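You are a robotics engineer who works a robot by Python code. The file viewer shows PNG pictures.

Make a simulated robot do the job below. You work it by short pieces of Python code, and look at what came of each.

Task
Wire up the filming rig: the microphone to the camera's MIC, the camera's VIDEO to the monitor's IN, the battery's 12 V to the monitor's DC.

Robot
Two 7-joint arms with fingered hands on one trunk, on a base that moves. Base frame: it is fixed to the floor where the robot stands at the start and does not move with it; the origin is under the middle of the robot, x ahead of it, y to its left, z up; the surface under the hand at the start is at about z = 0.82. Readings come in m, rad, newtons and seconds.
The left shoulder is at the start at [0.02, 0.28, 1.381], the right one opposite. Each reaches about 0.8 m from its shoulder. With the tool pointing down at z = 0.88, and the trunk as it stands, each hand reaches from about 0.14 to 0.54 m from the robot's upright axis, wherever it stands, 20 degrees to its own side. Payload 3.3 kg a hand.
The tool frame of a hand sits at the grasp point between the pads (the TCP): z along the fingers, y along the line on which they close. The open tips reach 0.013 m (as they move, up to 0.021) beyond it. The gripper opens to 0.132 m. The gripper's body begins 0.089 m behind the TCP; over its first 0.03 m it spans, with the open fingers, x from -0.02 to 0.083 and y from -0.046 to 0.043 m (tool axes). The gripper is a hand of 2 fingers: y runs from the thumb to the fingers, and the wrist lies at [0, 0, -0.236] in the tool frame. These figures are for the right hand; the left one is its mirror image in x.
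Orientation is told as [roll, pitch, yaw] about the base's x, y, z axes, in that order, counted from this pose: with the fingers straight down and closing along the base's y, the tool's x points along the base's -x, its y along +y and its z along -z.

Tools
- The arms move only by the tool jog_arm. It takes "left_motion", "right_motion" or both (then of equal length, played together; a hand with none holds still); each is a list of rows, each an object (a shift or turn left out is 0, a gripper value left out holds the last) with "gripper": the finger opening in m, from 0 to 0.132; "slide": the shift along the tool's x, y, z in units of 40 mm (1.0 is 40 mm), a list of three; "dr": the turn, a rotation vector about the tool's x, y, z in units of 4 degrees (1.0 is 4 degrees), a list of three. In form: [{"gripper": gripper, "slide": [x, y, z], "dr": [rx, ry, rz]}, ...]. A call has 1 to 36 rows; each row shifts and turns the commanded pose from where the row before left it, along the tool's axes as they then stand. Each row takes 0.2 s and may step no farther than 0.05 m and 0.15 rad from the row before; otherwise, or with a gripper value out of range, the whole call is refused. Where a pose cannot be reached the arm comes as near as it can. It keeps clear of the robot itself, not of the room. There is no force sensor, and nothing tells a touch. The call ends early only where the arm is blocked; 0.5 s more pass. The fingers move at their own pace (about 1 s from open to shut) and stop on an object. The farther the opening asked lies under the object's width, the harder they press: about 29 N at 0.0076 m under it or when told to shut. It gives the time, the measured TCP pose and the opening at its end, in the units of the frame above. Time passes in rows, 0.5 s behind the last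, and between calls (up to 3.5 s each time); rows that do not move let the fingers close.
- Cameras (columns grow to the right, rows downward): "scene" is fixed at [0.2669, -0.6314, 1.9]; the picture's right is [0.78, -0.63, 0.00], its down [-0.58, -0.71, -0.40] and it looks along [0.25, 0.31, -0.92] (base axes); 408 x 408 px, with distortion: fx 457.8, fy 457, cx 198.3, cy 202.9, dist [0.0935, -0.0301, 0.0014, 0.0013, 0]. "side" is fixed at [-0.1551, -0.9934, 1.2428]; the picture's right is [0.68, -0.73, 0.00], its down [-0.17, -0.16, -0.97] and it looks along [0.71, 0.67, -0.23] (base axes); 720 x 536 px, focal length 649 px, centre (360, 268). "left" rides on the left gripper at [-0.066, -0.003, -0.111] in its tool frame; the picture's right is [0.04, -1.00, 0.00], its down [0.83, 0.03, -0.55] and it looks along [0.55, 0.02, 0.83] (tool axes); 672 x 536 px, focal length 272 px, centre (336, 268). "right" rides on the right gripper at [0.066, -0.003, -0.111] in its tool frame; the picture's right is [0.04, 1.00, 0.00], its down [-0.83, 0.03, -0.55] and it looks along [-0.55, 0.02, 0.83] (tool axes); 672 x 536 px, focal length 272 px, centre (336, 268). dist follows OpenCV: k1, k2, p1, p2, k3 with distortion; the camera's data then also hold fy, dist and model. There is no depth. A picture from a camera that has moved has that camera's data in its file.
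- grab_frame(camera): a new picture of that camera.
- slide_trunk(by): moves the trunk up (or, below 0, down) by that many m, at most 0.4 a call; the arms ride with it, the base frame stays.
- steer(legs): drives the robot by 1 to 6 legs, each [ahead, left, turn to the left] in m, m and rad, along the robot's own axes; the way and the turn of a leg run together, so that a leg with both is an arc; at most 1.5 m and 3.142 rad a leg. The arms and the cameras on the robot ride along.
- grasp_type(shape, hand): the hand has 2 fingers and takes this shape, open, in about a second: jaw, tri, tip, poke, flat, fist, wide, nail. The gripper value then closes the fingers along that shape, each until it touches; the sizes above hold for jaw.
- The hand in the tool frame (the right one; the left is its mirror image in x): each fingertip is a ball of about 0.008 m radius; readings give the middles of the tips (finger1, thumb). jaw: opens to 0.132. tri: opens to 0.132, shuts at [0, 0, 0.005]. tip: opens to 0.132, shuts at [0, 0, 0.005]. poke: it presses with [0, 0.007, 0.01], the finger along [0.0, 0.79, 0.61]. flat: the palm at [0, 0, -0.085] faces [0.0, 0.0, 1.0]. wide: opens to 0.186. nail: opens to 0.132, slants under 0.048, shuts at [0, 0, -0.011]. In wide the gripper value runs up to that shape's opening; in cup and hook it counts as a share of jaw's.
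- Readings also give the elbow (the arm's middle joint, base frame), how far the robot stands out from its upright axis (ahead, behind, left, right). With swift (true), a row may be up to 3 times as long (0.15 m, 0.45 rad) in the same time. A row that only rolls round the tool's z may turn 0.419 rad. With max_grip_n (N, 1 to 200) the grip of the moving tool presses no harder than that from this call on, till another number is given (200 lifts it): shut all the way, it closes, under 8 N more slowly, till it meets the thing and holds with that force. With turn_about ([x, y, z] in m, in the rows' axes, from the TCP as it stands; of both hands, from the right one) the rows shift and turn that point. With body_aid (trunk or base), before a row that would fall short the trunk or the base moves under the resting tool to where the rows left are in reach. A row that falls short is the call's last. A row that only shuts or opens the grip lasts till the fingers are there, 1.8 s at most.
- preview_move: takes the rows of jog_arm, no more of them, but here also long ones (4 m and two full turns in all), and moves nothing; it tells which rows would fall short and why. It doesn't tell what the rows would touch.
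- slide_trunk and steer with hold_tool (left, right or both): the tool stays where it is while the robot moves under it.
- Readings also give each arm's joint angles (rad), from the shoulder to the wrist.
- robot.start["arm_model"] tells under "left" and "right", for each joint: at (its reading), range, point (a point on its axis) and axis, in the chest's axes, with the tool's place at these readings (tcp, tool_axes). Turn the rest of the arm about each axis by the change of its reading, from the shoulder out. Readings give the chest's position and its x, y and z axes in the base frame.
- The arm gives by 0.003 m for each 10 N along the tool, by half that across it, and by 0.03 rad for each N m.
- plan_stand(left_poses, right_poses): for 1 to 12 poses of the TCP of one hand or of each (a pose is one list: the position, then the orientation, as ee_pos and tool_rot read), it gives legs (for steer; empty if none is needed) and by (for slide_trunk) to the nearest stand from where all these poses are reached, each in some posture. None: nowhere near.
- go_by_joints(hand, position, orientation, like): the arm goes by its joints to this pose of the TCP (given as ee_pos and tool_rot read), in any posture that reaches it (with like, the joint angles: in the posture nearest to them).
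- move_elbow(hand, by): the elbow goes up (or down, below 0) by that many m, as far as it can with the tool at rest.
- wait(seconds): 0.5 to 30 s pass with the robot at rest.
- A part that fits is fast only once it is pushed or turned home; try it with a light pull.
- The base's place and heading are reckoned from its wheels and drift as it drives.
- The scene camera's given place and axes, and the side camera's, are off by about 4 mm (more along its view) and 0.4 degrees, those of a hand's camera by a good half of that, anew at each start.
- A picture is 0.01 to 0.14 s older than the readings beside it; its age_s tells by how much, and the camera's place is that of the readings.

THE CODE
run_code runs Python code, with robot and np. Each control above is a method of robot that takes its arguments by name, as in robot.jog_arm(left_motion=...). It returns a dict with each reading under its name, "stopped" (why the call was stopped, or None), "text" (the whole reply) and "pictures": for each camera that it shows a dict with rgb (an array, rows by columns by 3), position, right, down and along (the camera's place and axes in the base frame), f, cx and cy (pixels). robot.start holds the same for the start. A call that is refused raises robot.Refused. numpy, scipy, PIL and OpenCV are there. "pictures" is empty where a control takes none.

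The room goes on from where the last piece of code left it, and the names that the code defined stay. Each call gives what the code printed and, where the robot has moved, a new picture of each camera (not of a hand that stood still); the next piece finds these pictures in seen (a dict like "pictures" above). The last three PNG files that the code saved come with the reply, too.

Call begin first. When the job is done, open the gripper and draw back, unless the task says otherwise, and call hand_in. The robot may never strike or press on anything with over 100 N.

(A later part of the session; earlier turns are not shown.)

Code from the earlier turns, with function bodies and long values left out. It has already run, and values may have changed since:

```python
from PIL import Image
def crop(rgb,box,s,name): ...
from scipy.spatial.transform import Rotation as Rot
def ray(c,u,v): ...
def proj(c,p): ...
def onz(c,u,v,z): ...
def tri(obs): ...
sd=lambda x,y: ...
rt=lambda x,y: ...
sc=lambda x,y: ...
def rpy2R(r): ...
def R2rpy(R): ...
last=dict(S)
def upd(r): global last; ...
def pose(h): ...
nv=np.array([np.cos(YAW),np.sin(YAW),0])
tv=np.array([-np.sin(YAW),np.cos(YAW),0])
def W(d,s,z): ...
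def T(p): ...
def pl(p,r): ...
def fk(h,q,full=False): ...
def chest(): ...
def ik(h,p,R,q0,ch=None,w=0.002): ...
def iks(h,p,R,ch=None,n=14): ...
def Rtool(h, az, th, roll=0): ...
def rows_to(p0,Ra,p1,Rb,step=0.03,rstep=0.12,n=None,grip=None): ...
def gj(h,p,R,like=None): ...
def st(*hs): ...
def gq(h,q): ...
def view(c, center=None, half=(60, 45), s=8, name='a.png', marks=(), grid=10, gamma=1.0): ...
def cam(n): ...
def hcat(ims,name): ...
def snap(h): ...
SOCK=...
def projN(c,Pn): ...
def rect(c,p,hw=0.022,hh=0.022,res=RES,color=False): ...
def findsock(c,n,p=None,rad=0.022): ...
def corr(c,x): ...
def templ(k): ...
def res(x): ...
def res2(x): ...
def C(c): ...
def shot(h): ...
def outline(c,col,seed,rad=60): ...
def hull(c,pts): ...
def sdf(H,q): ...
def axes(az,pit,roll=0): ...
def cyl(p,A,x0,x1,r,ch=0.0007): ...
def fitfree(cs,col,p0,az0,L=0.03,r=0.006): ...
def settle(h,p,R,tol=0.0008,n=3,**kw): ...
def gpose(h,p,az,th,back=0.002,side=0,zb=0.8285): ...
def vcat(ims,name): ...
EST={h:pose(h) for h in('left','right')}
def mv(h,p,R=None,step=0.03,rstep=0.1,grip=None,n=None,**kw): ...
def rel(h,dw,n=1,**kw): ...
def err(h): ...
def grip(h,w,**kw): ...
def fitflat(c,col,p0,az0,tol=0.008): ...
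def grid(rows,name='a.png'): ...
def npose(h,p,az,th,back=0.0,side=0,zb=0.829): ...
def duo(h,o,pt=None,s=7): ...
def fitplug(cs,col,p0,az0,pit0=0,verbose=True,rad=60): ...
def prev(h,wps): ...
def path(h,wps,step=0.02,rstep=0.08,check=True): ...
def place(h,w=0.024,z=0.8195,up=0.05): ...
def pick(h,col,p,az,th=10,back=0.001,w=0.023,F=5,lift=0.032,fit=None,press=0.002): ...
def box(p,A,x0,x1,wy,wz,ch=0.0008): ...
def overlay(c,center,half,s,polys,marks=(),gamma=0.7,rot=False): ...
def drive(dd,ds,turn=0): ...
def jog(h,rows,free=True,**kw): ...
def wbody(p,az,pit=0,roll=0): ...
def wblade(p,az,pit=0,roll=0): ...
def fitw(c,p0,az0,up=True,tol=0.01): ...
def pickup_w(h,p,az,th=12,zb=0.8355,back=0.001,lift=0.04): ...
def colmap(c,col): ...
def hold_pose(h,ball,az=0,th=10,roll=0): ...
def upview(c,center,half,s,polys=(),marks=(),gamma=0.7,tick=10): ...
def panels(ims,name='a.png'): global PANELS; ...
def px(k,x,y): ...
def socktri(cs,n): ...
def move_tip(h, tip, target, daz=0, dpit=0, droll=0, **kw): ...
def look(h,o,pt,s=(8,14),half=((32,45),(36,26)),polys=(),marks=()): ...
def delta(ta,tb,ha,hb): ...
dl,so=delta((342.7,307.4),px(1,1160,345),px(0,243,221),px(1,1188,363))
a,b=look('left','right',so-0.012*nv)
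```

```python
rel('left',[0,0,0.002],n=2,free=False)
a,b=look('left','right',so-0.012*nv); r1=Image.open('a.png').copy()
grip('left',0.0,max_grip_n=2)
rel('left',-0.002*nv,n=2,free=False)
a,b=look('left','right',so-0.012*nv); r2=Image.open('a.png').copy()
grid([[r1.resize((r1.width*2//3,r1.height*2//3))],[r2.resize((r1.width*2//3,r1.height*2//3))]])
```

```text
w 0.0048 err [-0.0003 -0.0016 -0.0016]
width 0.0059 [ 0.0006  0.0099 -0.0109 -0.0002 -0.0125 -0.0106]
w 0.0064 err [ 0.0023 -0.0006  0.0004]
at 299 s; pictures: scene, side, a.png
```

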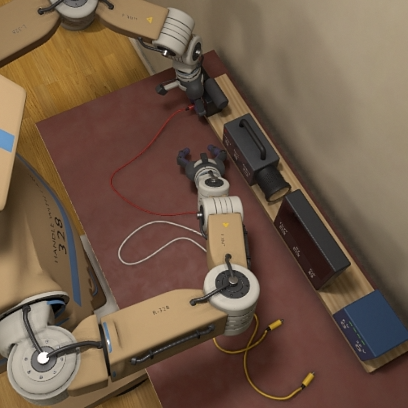

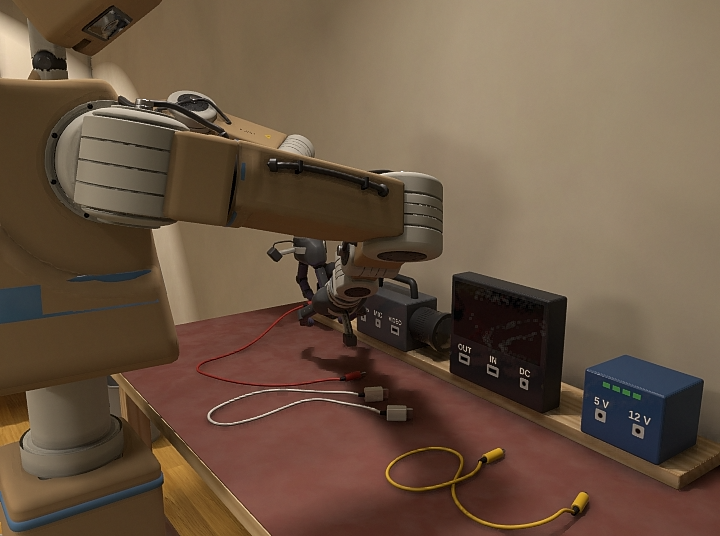

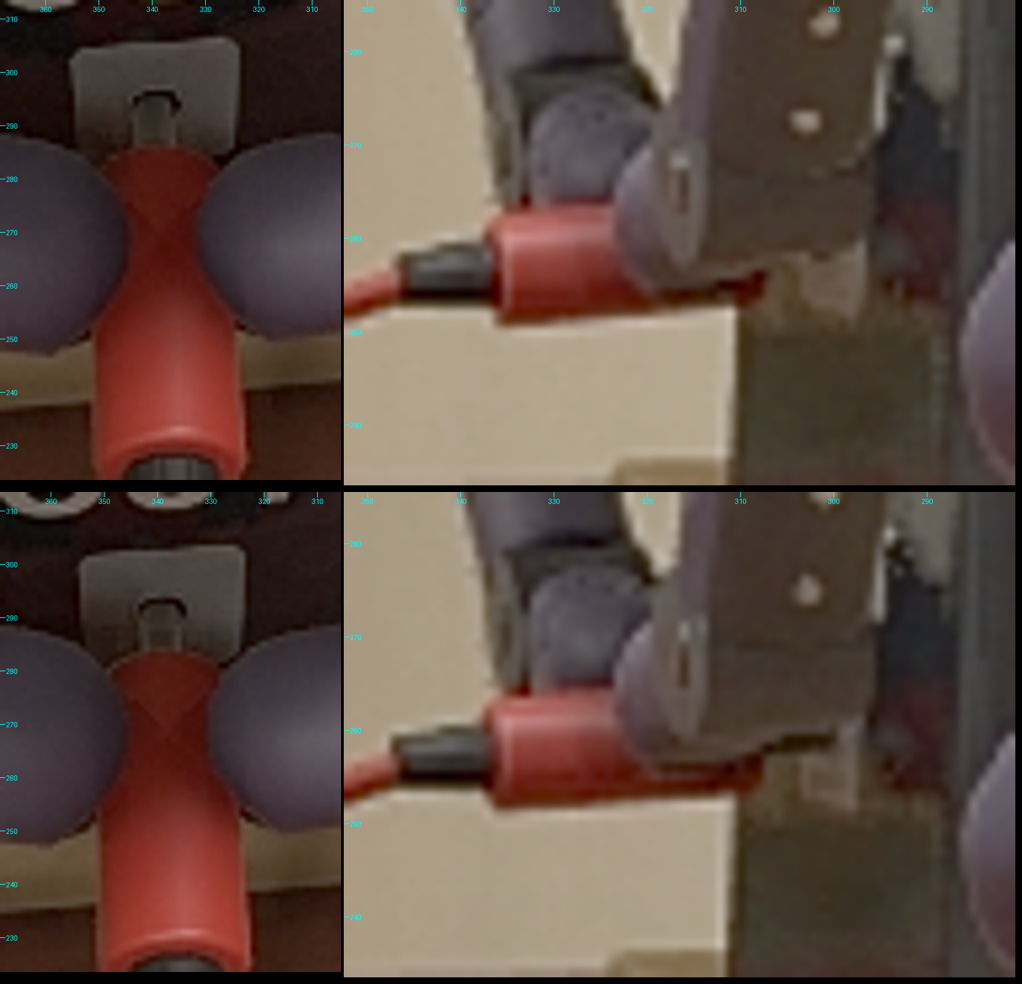

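```python
grip('left',0.018)
a,b=look('left','right',so-0.016*nv,s=(7,12),half=((32,50),(42,30)))
```

```text
width 0.0164 [ 0.0008  0.0173 -0.0104  0.0001 -0.0174 -0.0117]
w 0.0164 err [ 0.0012 -0.0001 -0.0005]
at 300 s; pictures: scene, left, side, a.png
```

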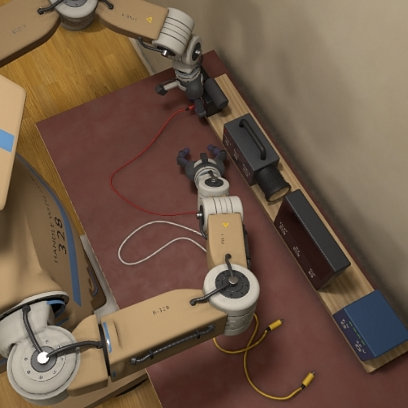

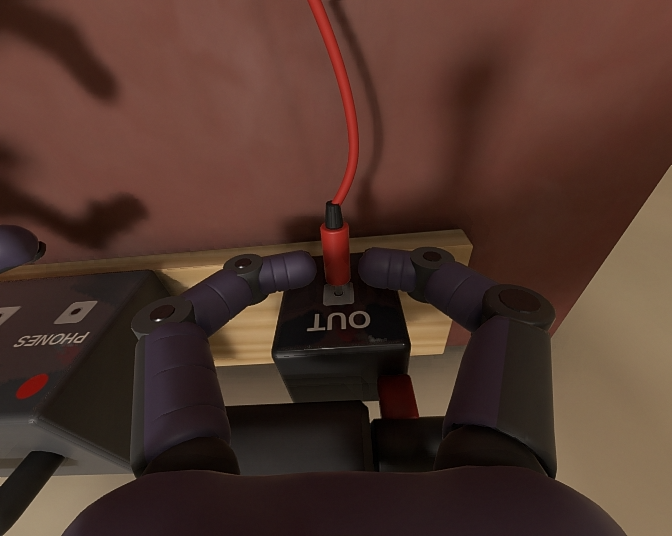

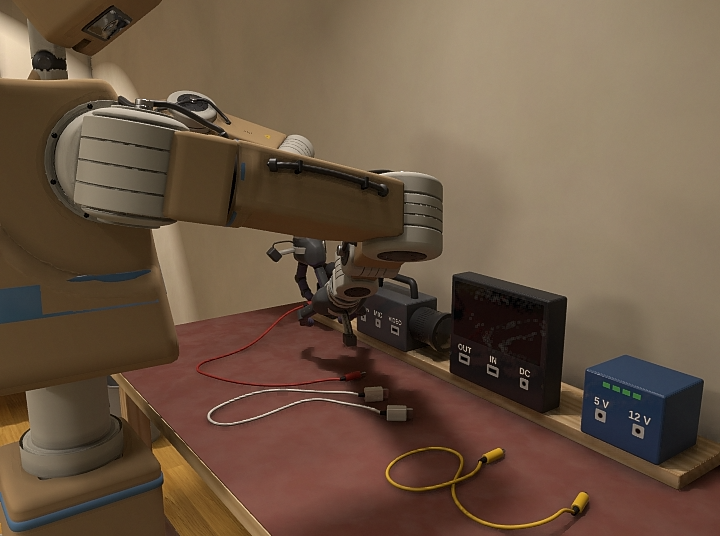

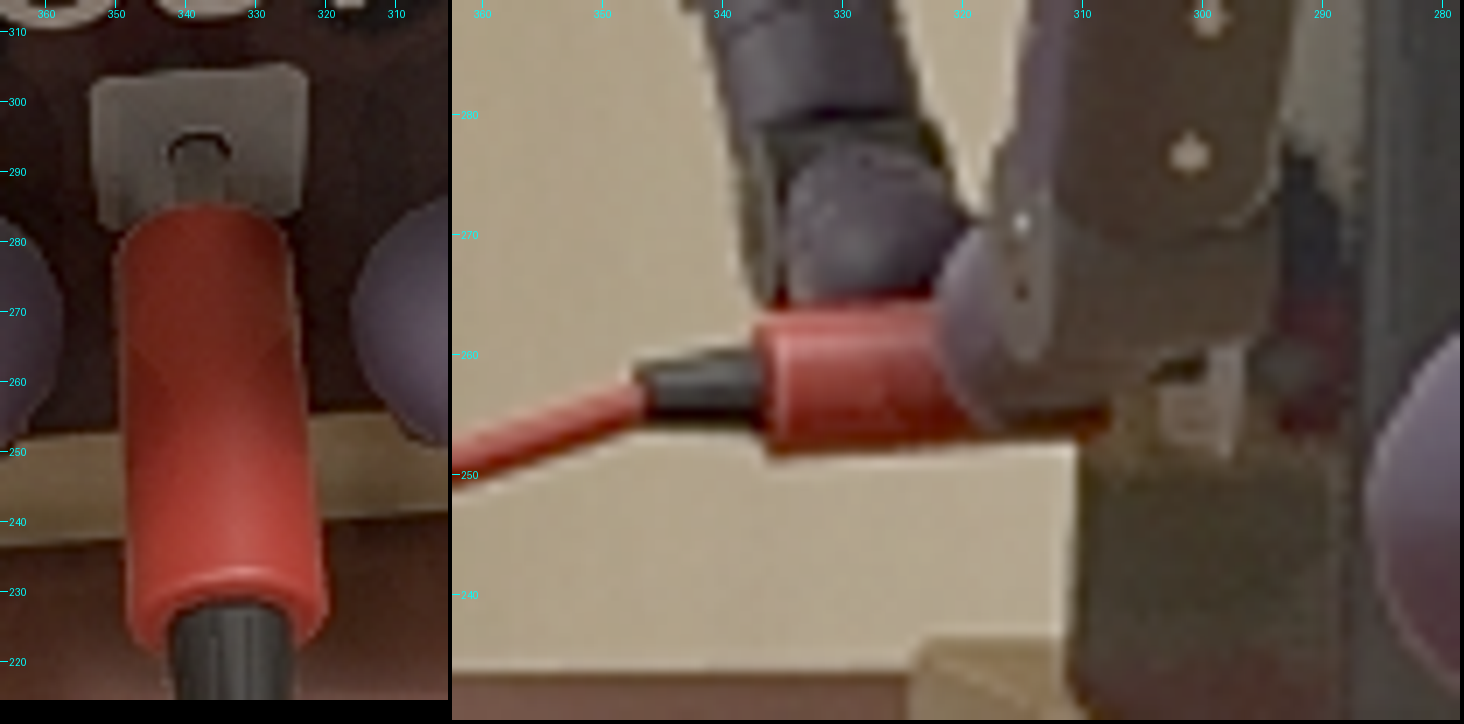

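```python
def ball(h):
    p,R=pose(h); return p-0.0113*R[:,2]
def ball_to(h,b,R=None,**kw):
    R=EST[h][1] if R is None else R
    return mv(h,b+0.0113*R[:,2],R,**kw)
grip('left',0.022)
ball_to('left',so-0.029*nv+[0,0,-0.001],Rtool('left',-1,10),step=0.005); print(T(ball('left')))
a,b=look('left','right',so-0.016*nv,s=(7,12),half=((32,50),(42,30)))
```

```text
width 0.0207 [ 0.0005  0.019  -0.0109  0.     -0.02   -0.0123]
[0.7057 0.095  0.8737]
w 0.0207 err [ 0.0009 -0.0007 -0.0001]
at 302 s; pictures: scene, left, side, a.png
```

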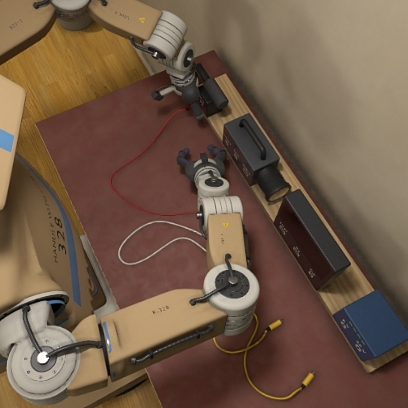

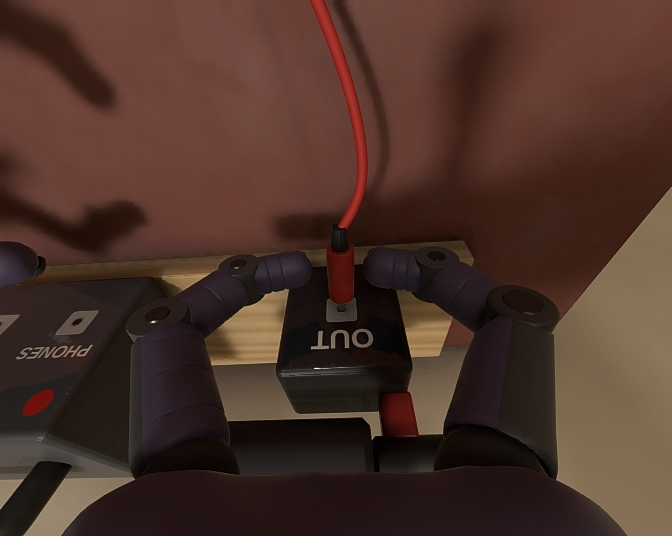

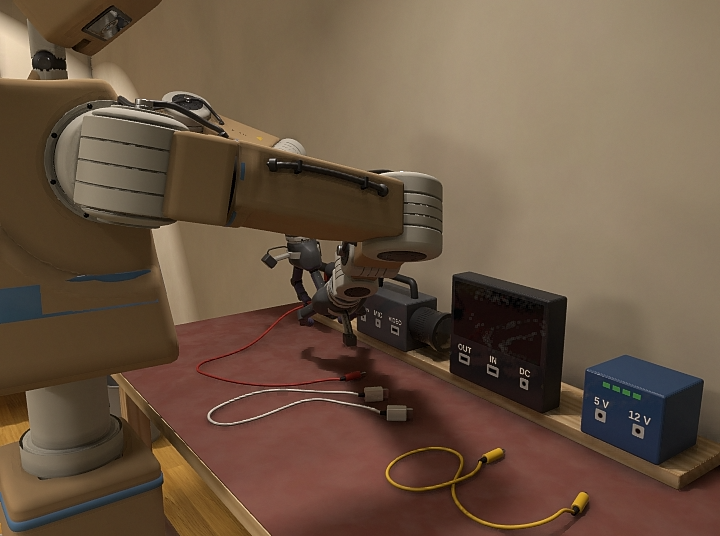

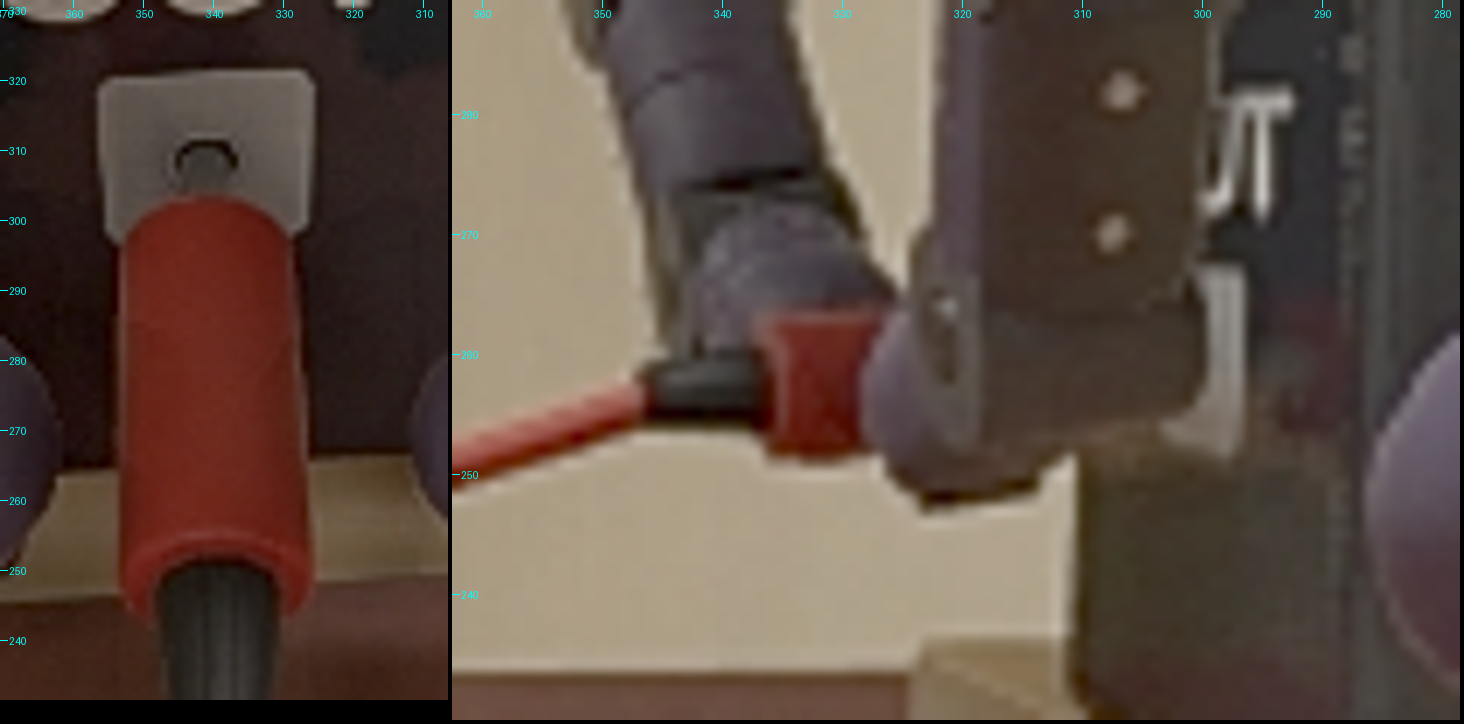

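```python
rel('left',0.0014*tv,free=False)
grip('left',0.0,max_grip_n=25)
def small(f=2/3):
    r=Image.open('a.png').copy(); return [r.resize((int(r.width*f),int(r.height*f)))]
rows=[]
for dd in (0.006,0.006):
    rel('left',dd*nv,n=4,free=False)
    a,b=look('left','right',so-0.014*nv,s=(7,12),half=((32,50),(42,30))); rows.append(small())
grid(rows)
```

```text
width 0.0069 [ 0.0002  0.0108 -0.0119  0.0003 -0.0112 -0.0134]
w 0.0069 err [-0.0029  0.001  -0.0006]
w 0.0071 err [-0.0064 -0.001  -0.0023]
at 306 s; pictures: scene, left, side, a.png
```

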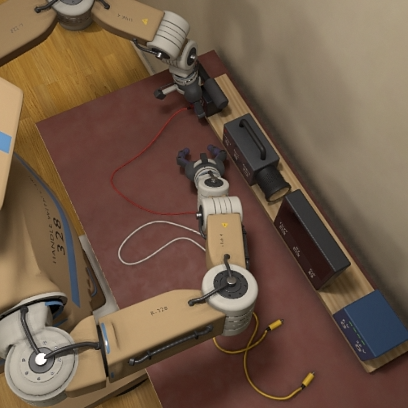

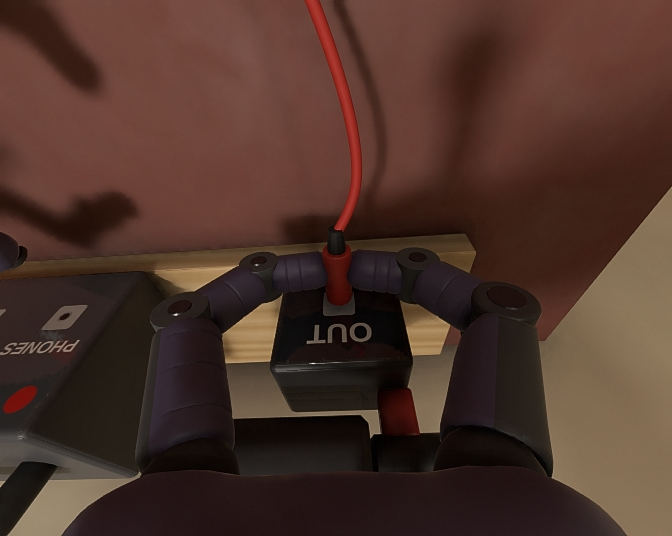

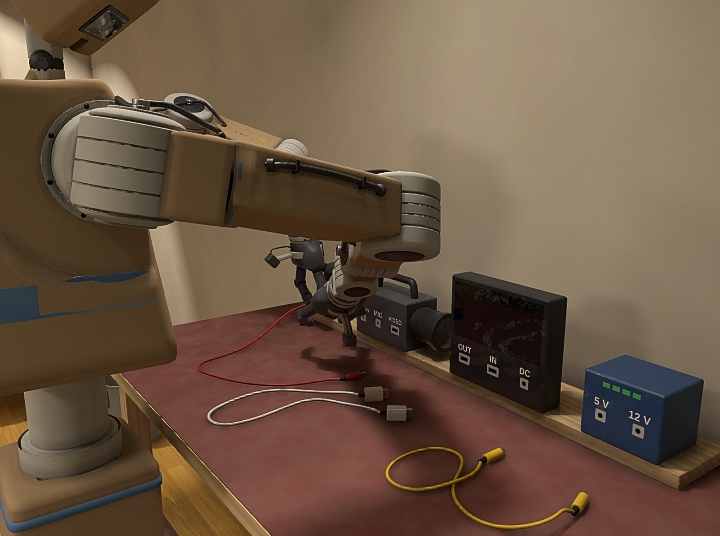

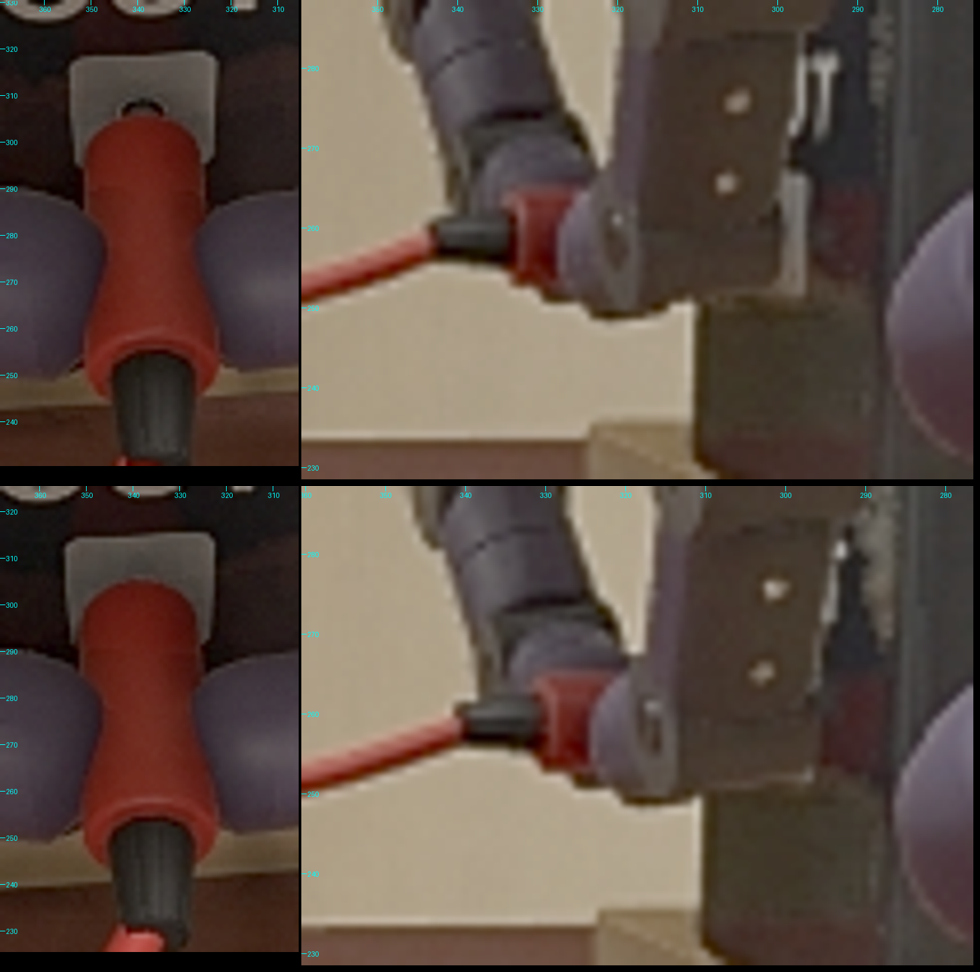

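```python
def push(h,dw,n=3):
    p,R=EST[h]; rows=[{'slide':[float(x) for x in R.T@np.array(dw)/n/0.04]}]*n
    r=upd(robot.jog_arm(**{h+'_motion':rows})); EST[h]=(p+dw,R)
    pm,Rm=pose(h); print('ball',T(ball(h)),'err',err(h),'rot',T(Rot.from_matrix(Rm@R.T).as_rotvec()),r['stopped'])
    return r
rows=[]
for dd in (0.004,0.004):
    push('left',dd*nv)
    a,b=look('left','right',so-0.014*nv,s=(7,12),half=((32,50),(42,30))); rows.append(small())
grid(rows)
```

```text
ball [0.7162 0.097  0.873 ] err [-0.0047 -0.0001 -0.0008] rot [-0.0027  0.006  -0.0052] None
w 0.0072 err [-0.0047 -0.0001 -0.0008]
ball [0.7157 0.0965 0.8715] err [-0.0092 -0.0006 -0.0023] rot [-0.0007  0.008  -0.0049] None
w 0.0078 err [-0.0092 -0.0006 -0.0023]
at 308 s; pictures: scene, left, side, a.png
```

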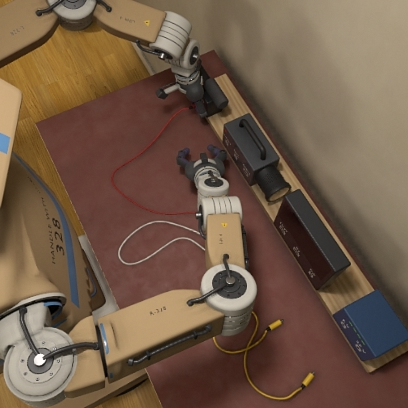

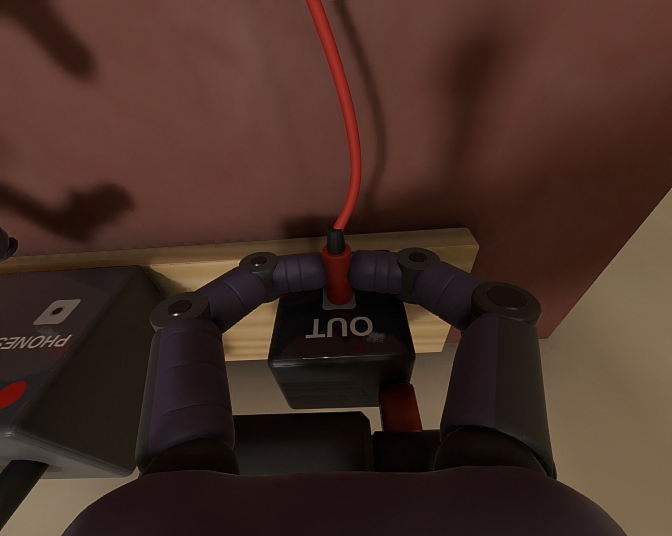

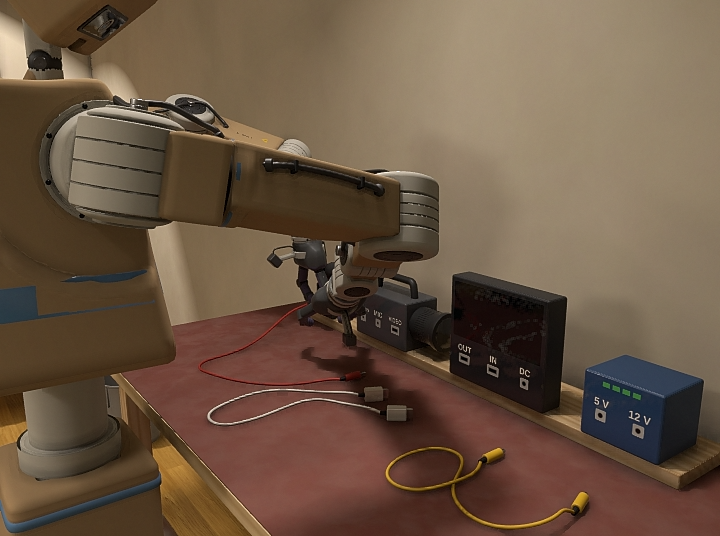

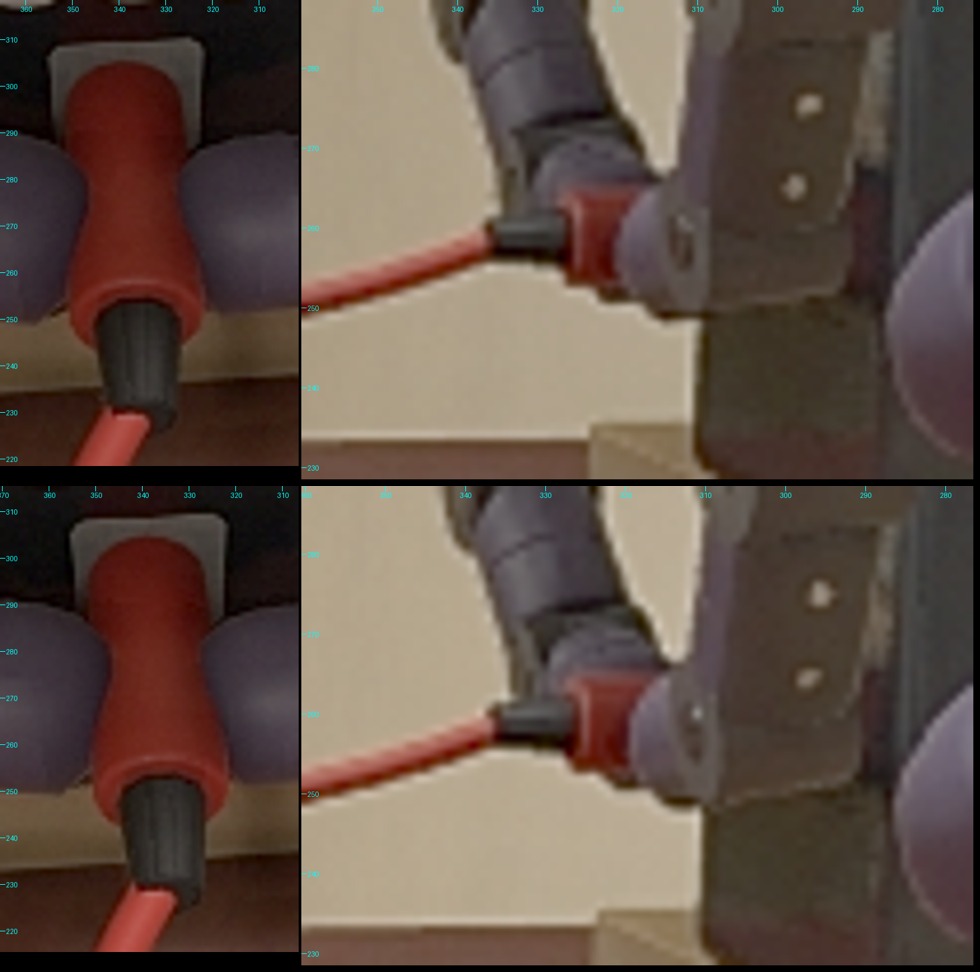

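```python
push('left',-0.008*nv)
grip('left',0.024,max_grip_n=5)
rel('left',-0.012*nv,n=2); rel('left',[0,0,0.035],n=3)
a,b=look('left','right',so-0.012*nv,s=(8,16),half=((32,45),(30,22)))
x=fitplug([a,b],'r',so-0.015*nv,0,0); print('front gap',(so-x[:3])@nv-0.014)
```

```text
ball [0.716  0.0967 0.873 ] err [-0.0009 -0.0003 -0.0008] rot [-0.0018  0.004  -0.0051] None
width 0.0235 [-0.0005  0.0207 -0.0108 -0.0003 -0.0208 -0.011 ]
w 0.0235 err [-0.0001 -0.0001 -0.0005]
plug [0.719  0.0959 0.8745] az,pit [ 1.2 -5.7] med 0.84
front gap 0.00032758906200591915
at 311 s; pictures: scene, left, side, a.png
```

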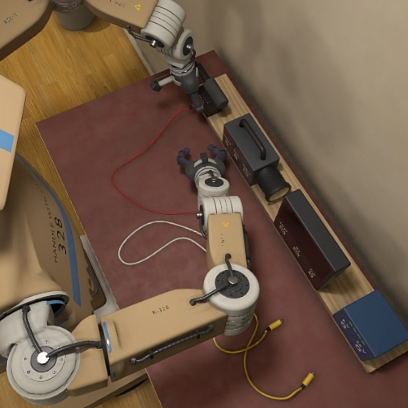

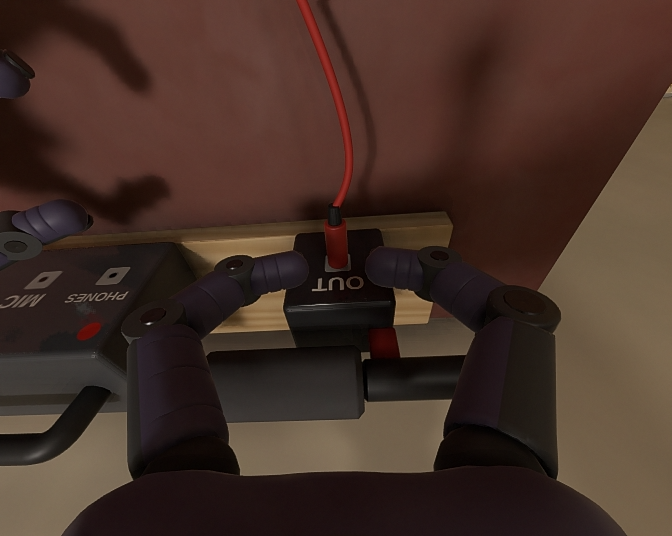

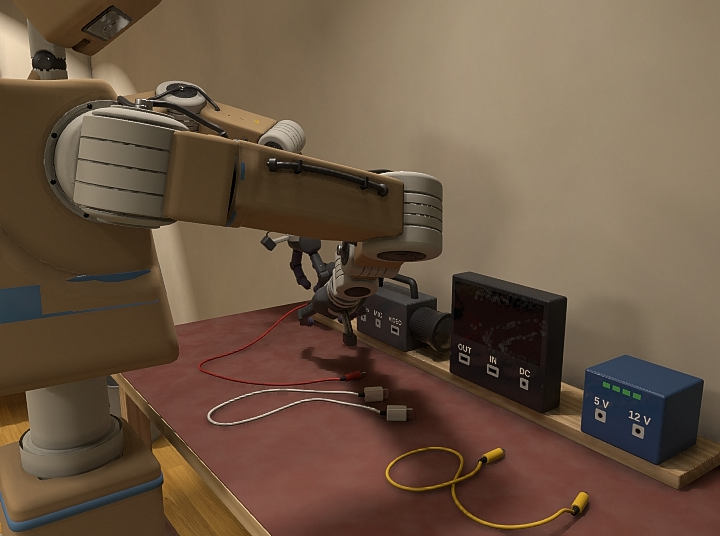

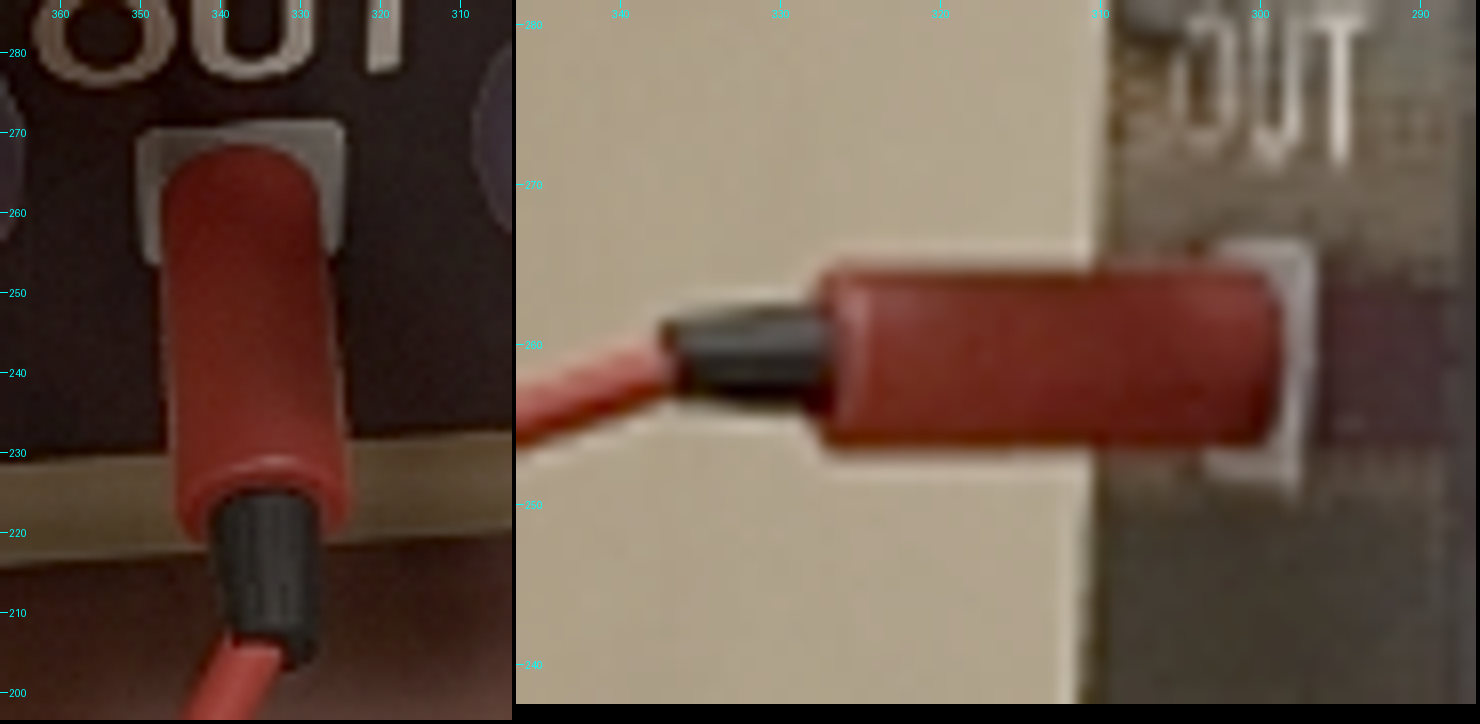

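```python
mv('right',W(0.63,-0.15,0.93),Rtool('right',70,45)); mv('right',W(0.62,-0.33,0.94),Rtool('right',65,45))
mv('left',W(0.66,0.08,0.94),Rtool('left',0,10)); mv('left',W(0.62,-0.05,0.92))
drive(0.0,-0.095)
mv('left',W(0.62,-0.174,0.86),Rtool('left',0,10)); c=shot('left'); p,az=fitflat(c,'r',W(0.618,-0.174,0.826),0,tol=0.02)
for n in ('mic','video','phones'):
    f=findsock(c,n); print(n,f[1],T(f[2]))
```

```text
base [ 0.1884 -0.2279  0.    ] 1.14 None
flat [ 0.621  -0.1723  0.826 ] az -0.5 med 0.56
mic 0.25813633 [ 0.7341 -0.099   0.8723]
video 0.9586866 [ 0.7345 -0.139   0.8765]
phones 0.17051105 [ 0.7337 -0.033   0.8887]
at 321 s; pictures: scene, right, left, side
```

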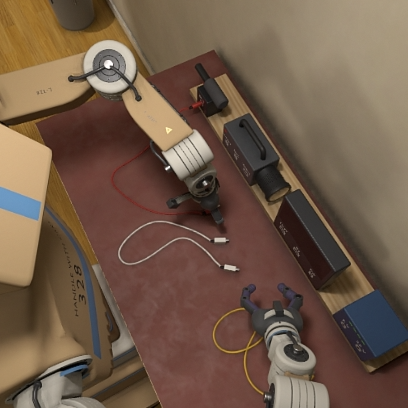

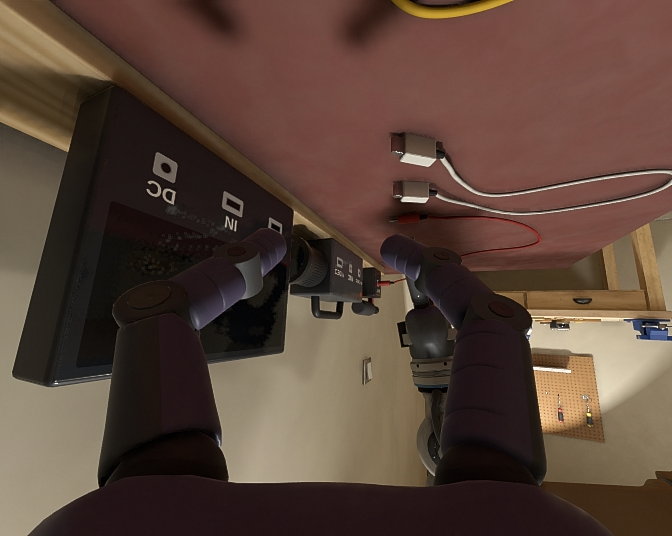

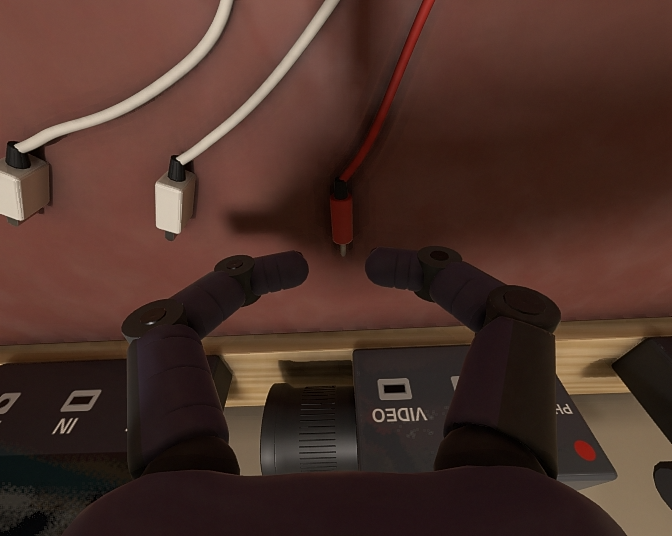

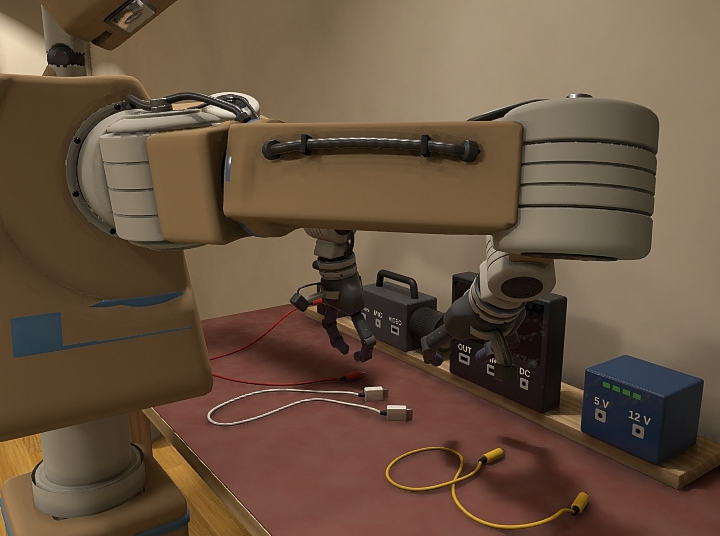

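```python
pick('left','r',p,az,back=0.0025)
s0=SOCK['mic']+0.002*tv
if last['left_gripper_width']>0.004:
    path('left',[hold_pose('left',W(0.64,-0.13,0.88)),hold_pose('left',s0-0.042*nv+[0,0,0.002])])
    path('right',[(W(0.64,-0.30,0.92),Rtool('right',70,50)),(W(0.662,-0.215,0.88),Rtool('right',73,55))],check=False)
    a,b=look('left','right',s0-0.012*nv,s=(7,12),half=((32,50),(42,30))); so=socktri([a,b],'mic')
```

```text
flat [ 0.6202 -0.1717  0.826 ] az -0.5 med 0.42
err [0.0014 0.0014 0.0005]
width 0.0102 [ 0.0002  0.0118 -0.0114  0.0001 -0.0128 -0.012 ]
lifted 0.0086
[ 0.6427 -0.129   0.8687] 0.0086
[ 0.6955 -0.0893  0.8655] 0.0086
[ 0.6376 -0.2996  0.9221] 0.0449
[ 0.6636 -0.216   0.8807] 0.0449
w 0.0086 err [ 0.0006  0.0002 -0.0006]
scores [0.93, 0.88]
socket [ 0.737  -0.0884  0.8746] [array([ 0.2, -1.5]), array([-0.5,  0.6])]
at 332 s; pictures: scene, right, left, side, a.png
```

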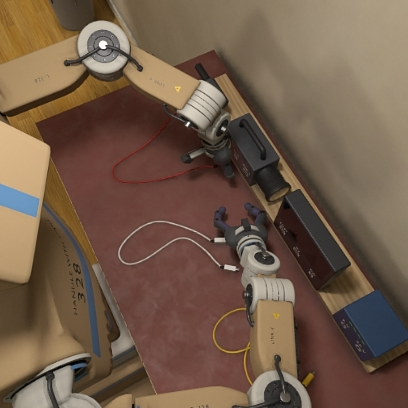

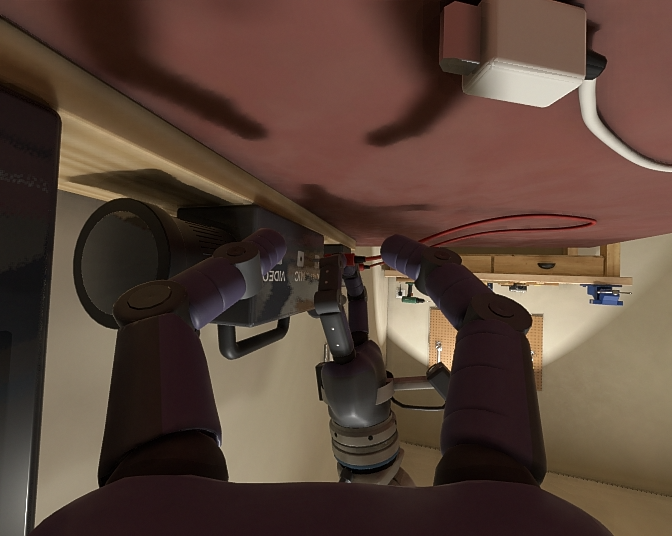

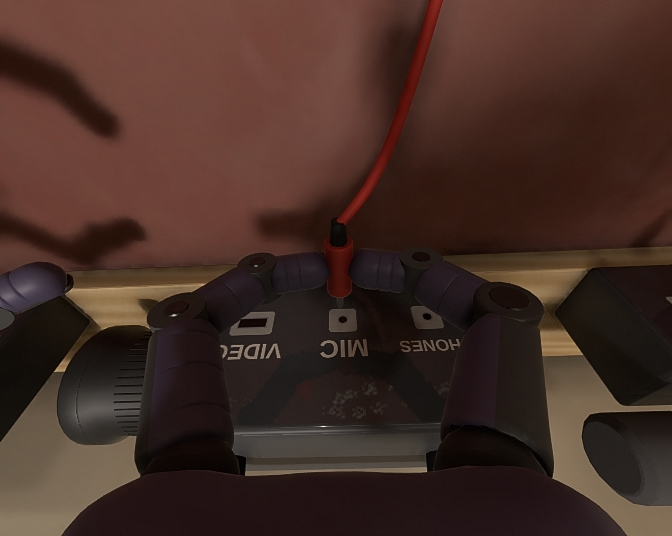

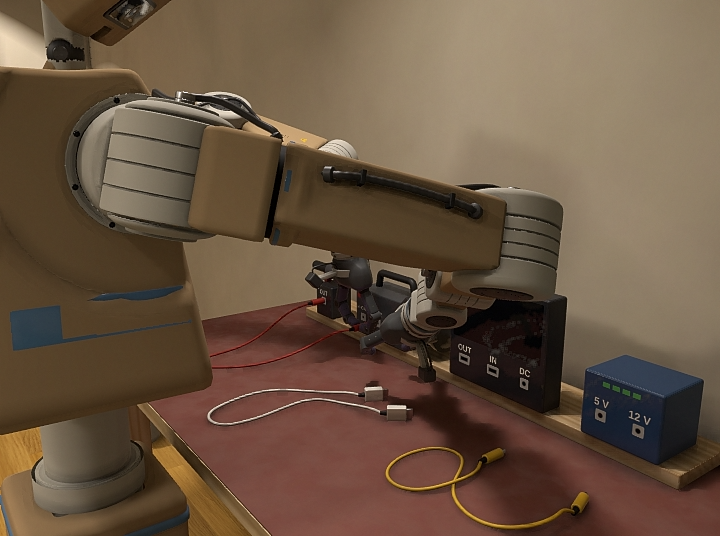

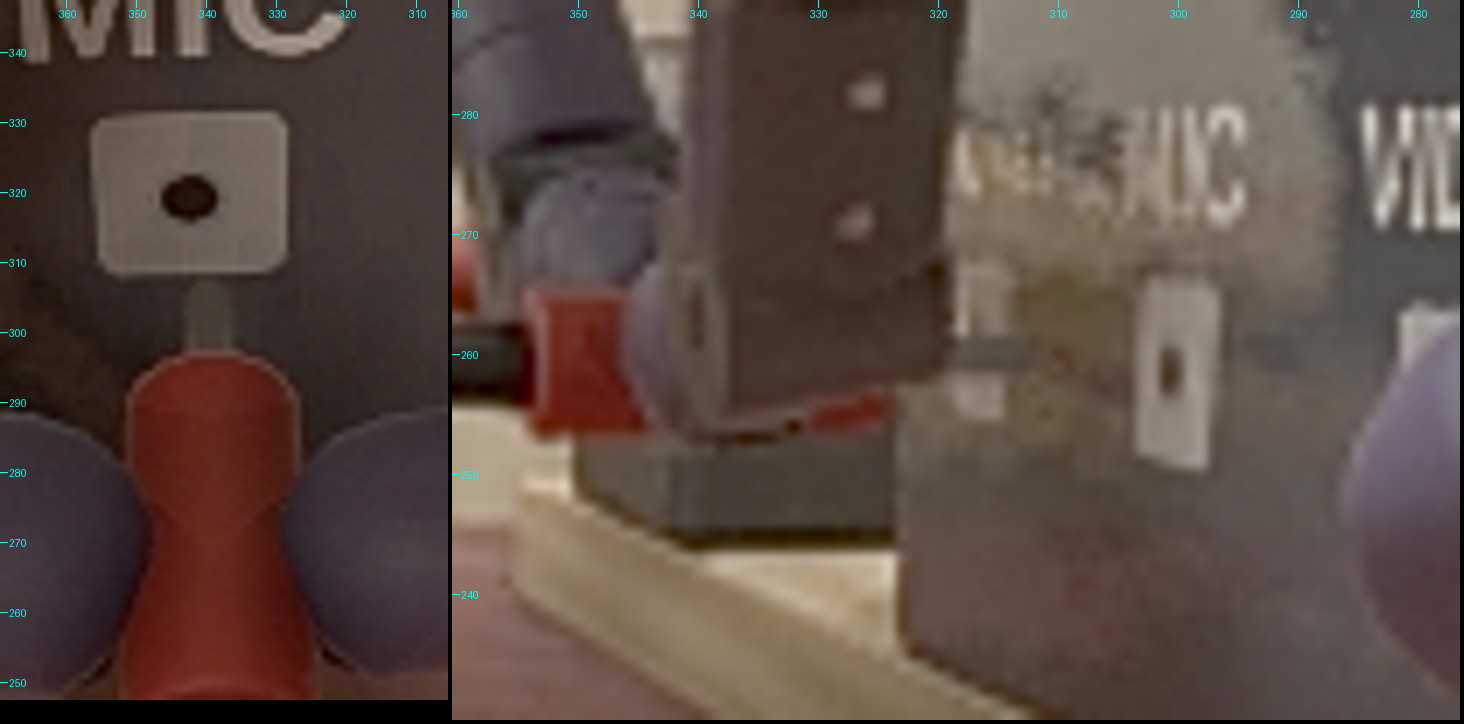

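```python
dl,so=delta(px(0,210,290),px(1,1032,353),px(0,189,198),px(1,1170,369))
rel('left',dl-0.003*nv,n=4,free=False)
a,b=look('left','right',so-0.008*nv)
```

```text
tip [ 0.7238 -0.0897  0.8758] [array([ 0.1, -1. ]), array([-0.4,  0.4])] hole [ 0.7367 -0.0884  0.8748] [array([ 0.2, -1.3]), array([-0.5,  0.6])] delta [ 0.0129  0.0014 -0.001 ]
w 0.0086 err [ 0.0015 -0.0001  0.0005]
at 334 s; pictures: scene, left, side, a.png
```

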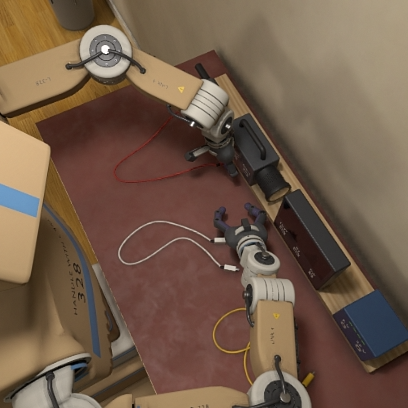

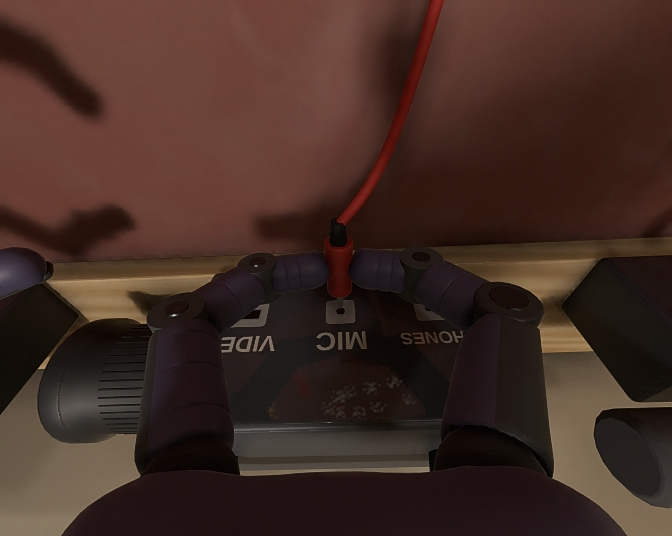

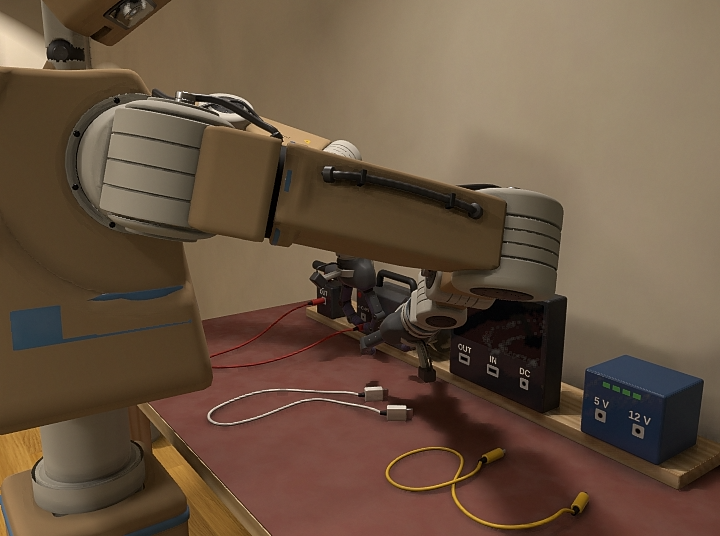

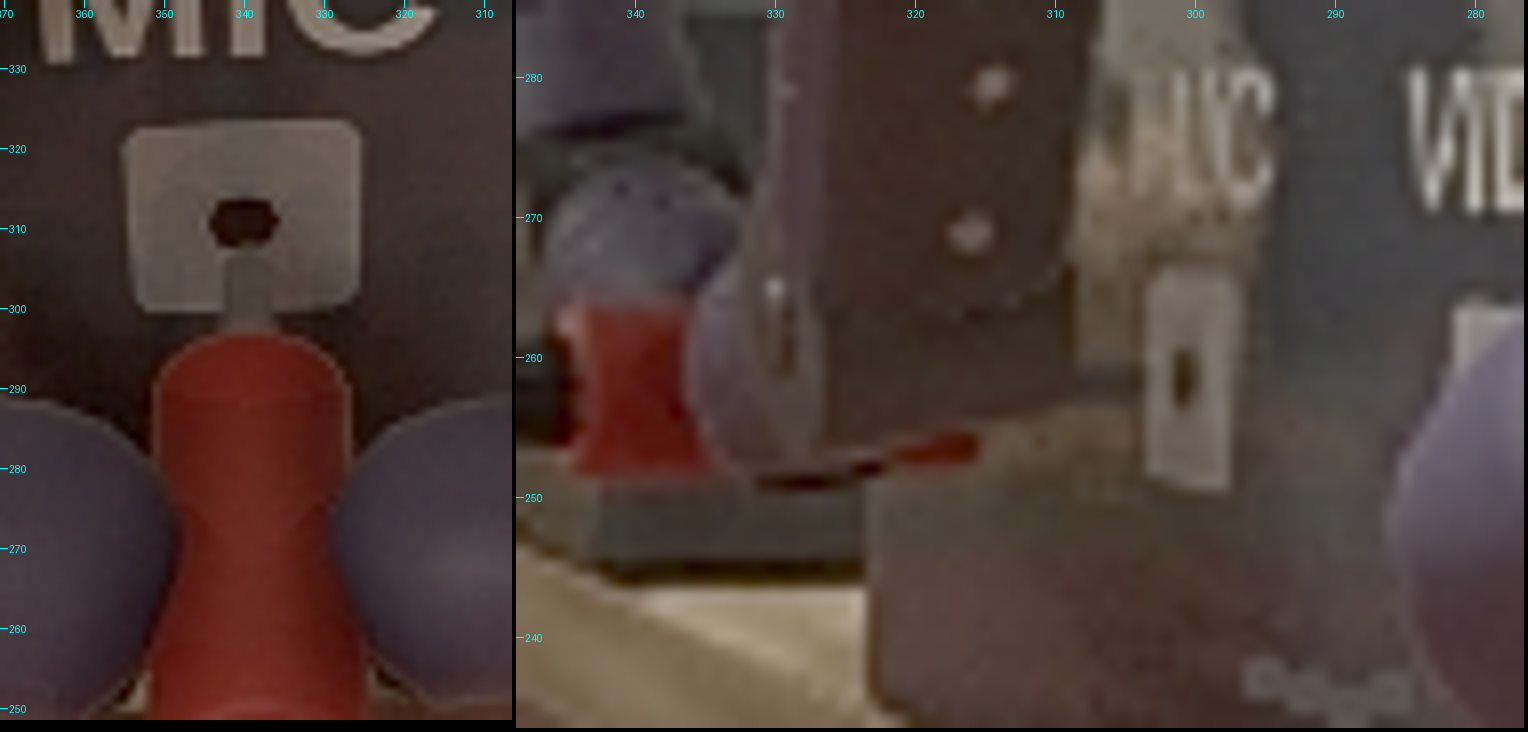

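```python
rel('left',0.002*nv+0.0003*tv+[0,0,0.0005],free=False); rel('left',0.005*nv,n=3,free=False)
a,b=look('left','right',so-0.012*nv,s=(7,12),half=((32,50),(42,30))); rows=[small()]
grip('left',0.0,max_grip_n=14); rel('left',0.005*nv+[0,0,0.001],n=3,free=False); grip('left',0.0,max_grip_n=4)
a,b=look('left','right',so-0.012*nv,s=(7,12),half=((32,50),(42,30))); rows.append(small()); grid(rows)
```

```text
w 0.0086 err [-0.0012 -0.0003 -0.0011]
width 0.0063 [ 0.0003  0.0099 -0.0115  0.0002 -0.0123 -0.0128]
width 0.0062 [ 0.0003  0.0099 -0.0115 -0.0002 -0.0133 -0.0113]
w 0.0062 err [-0.0008  0.0001 -0.0003]
at 338 s; pictures: scene, left, side, a.png
```

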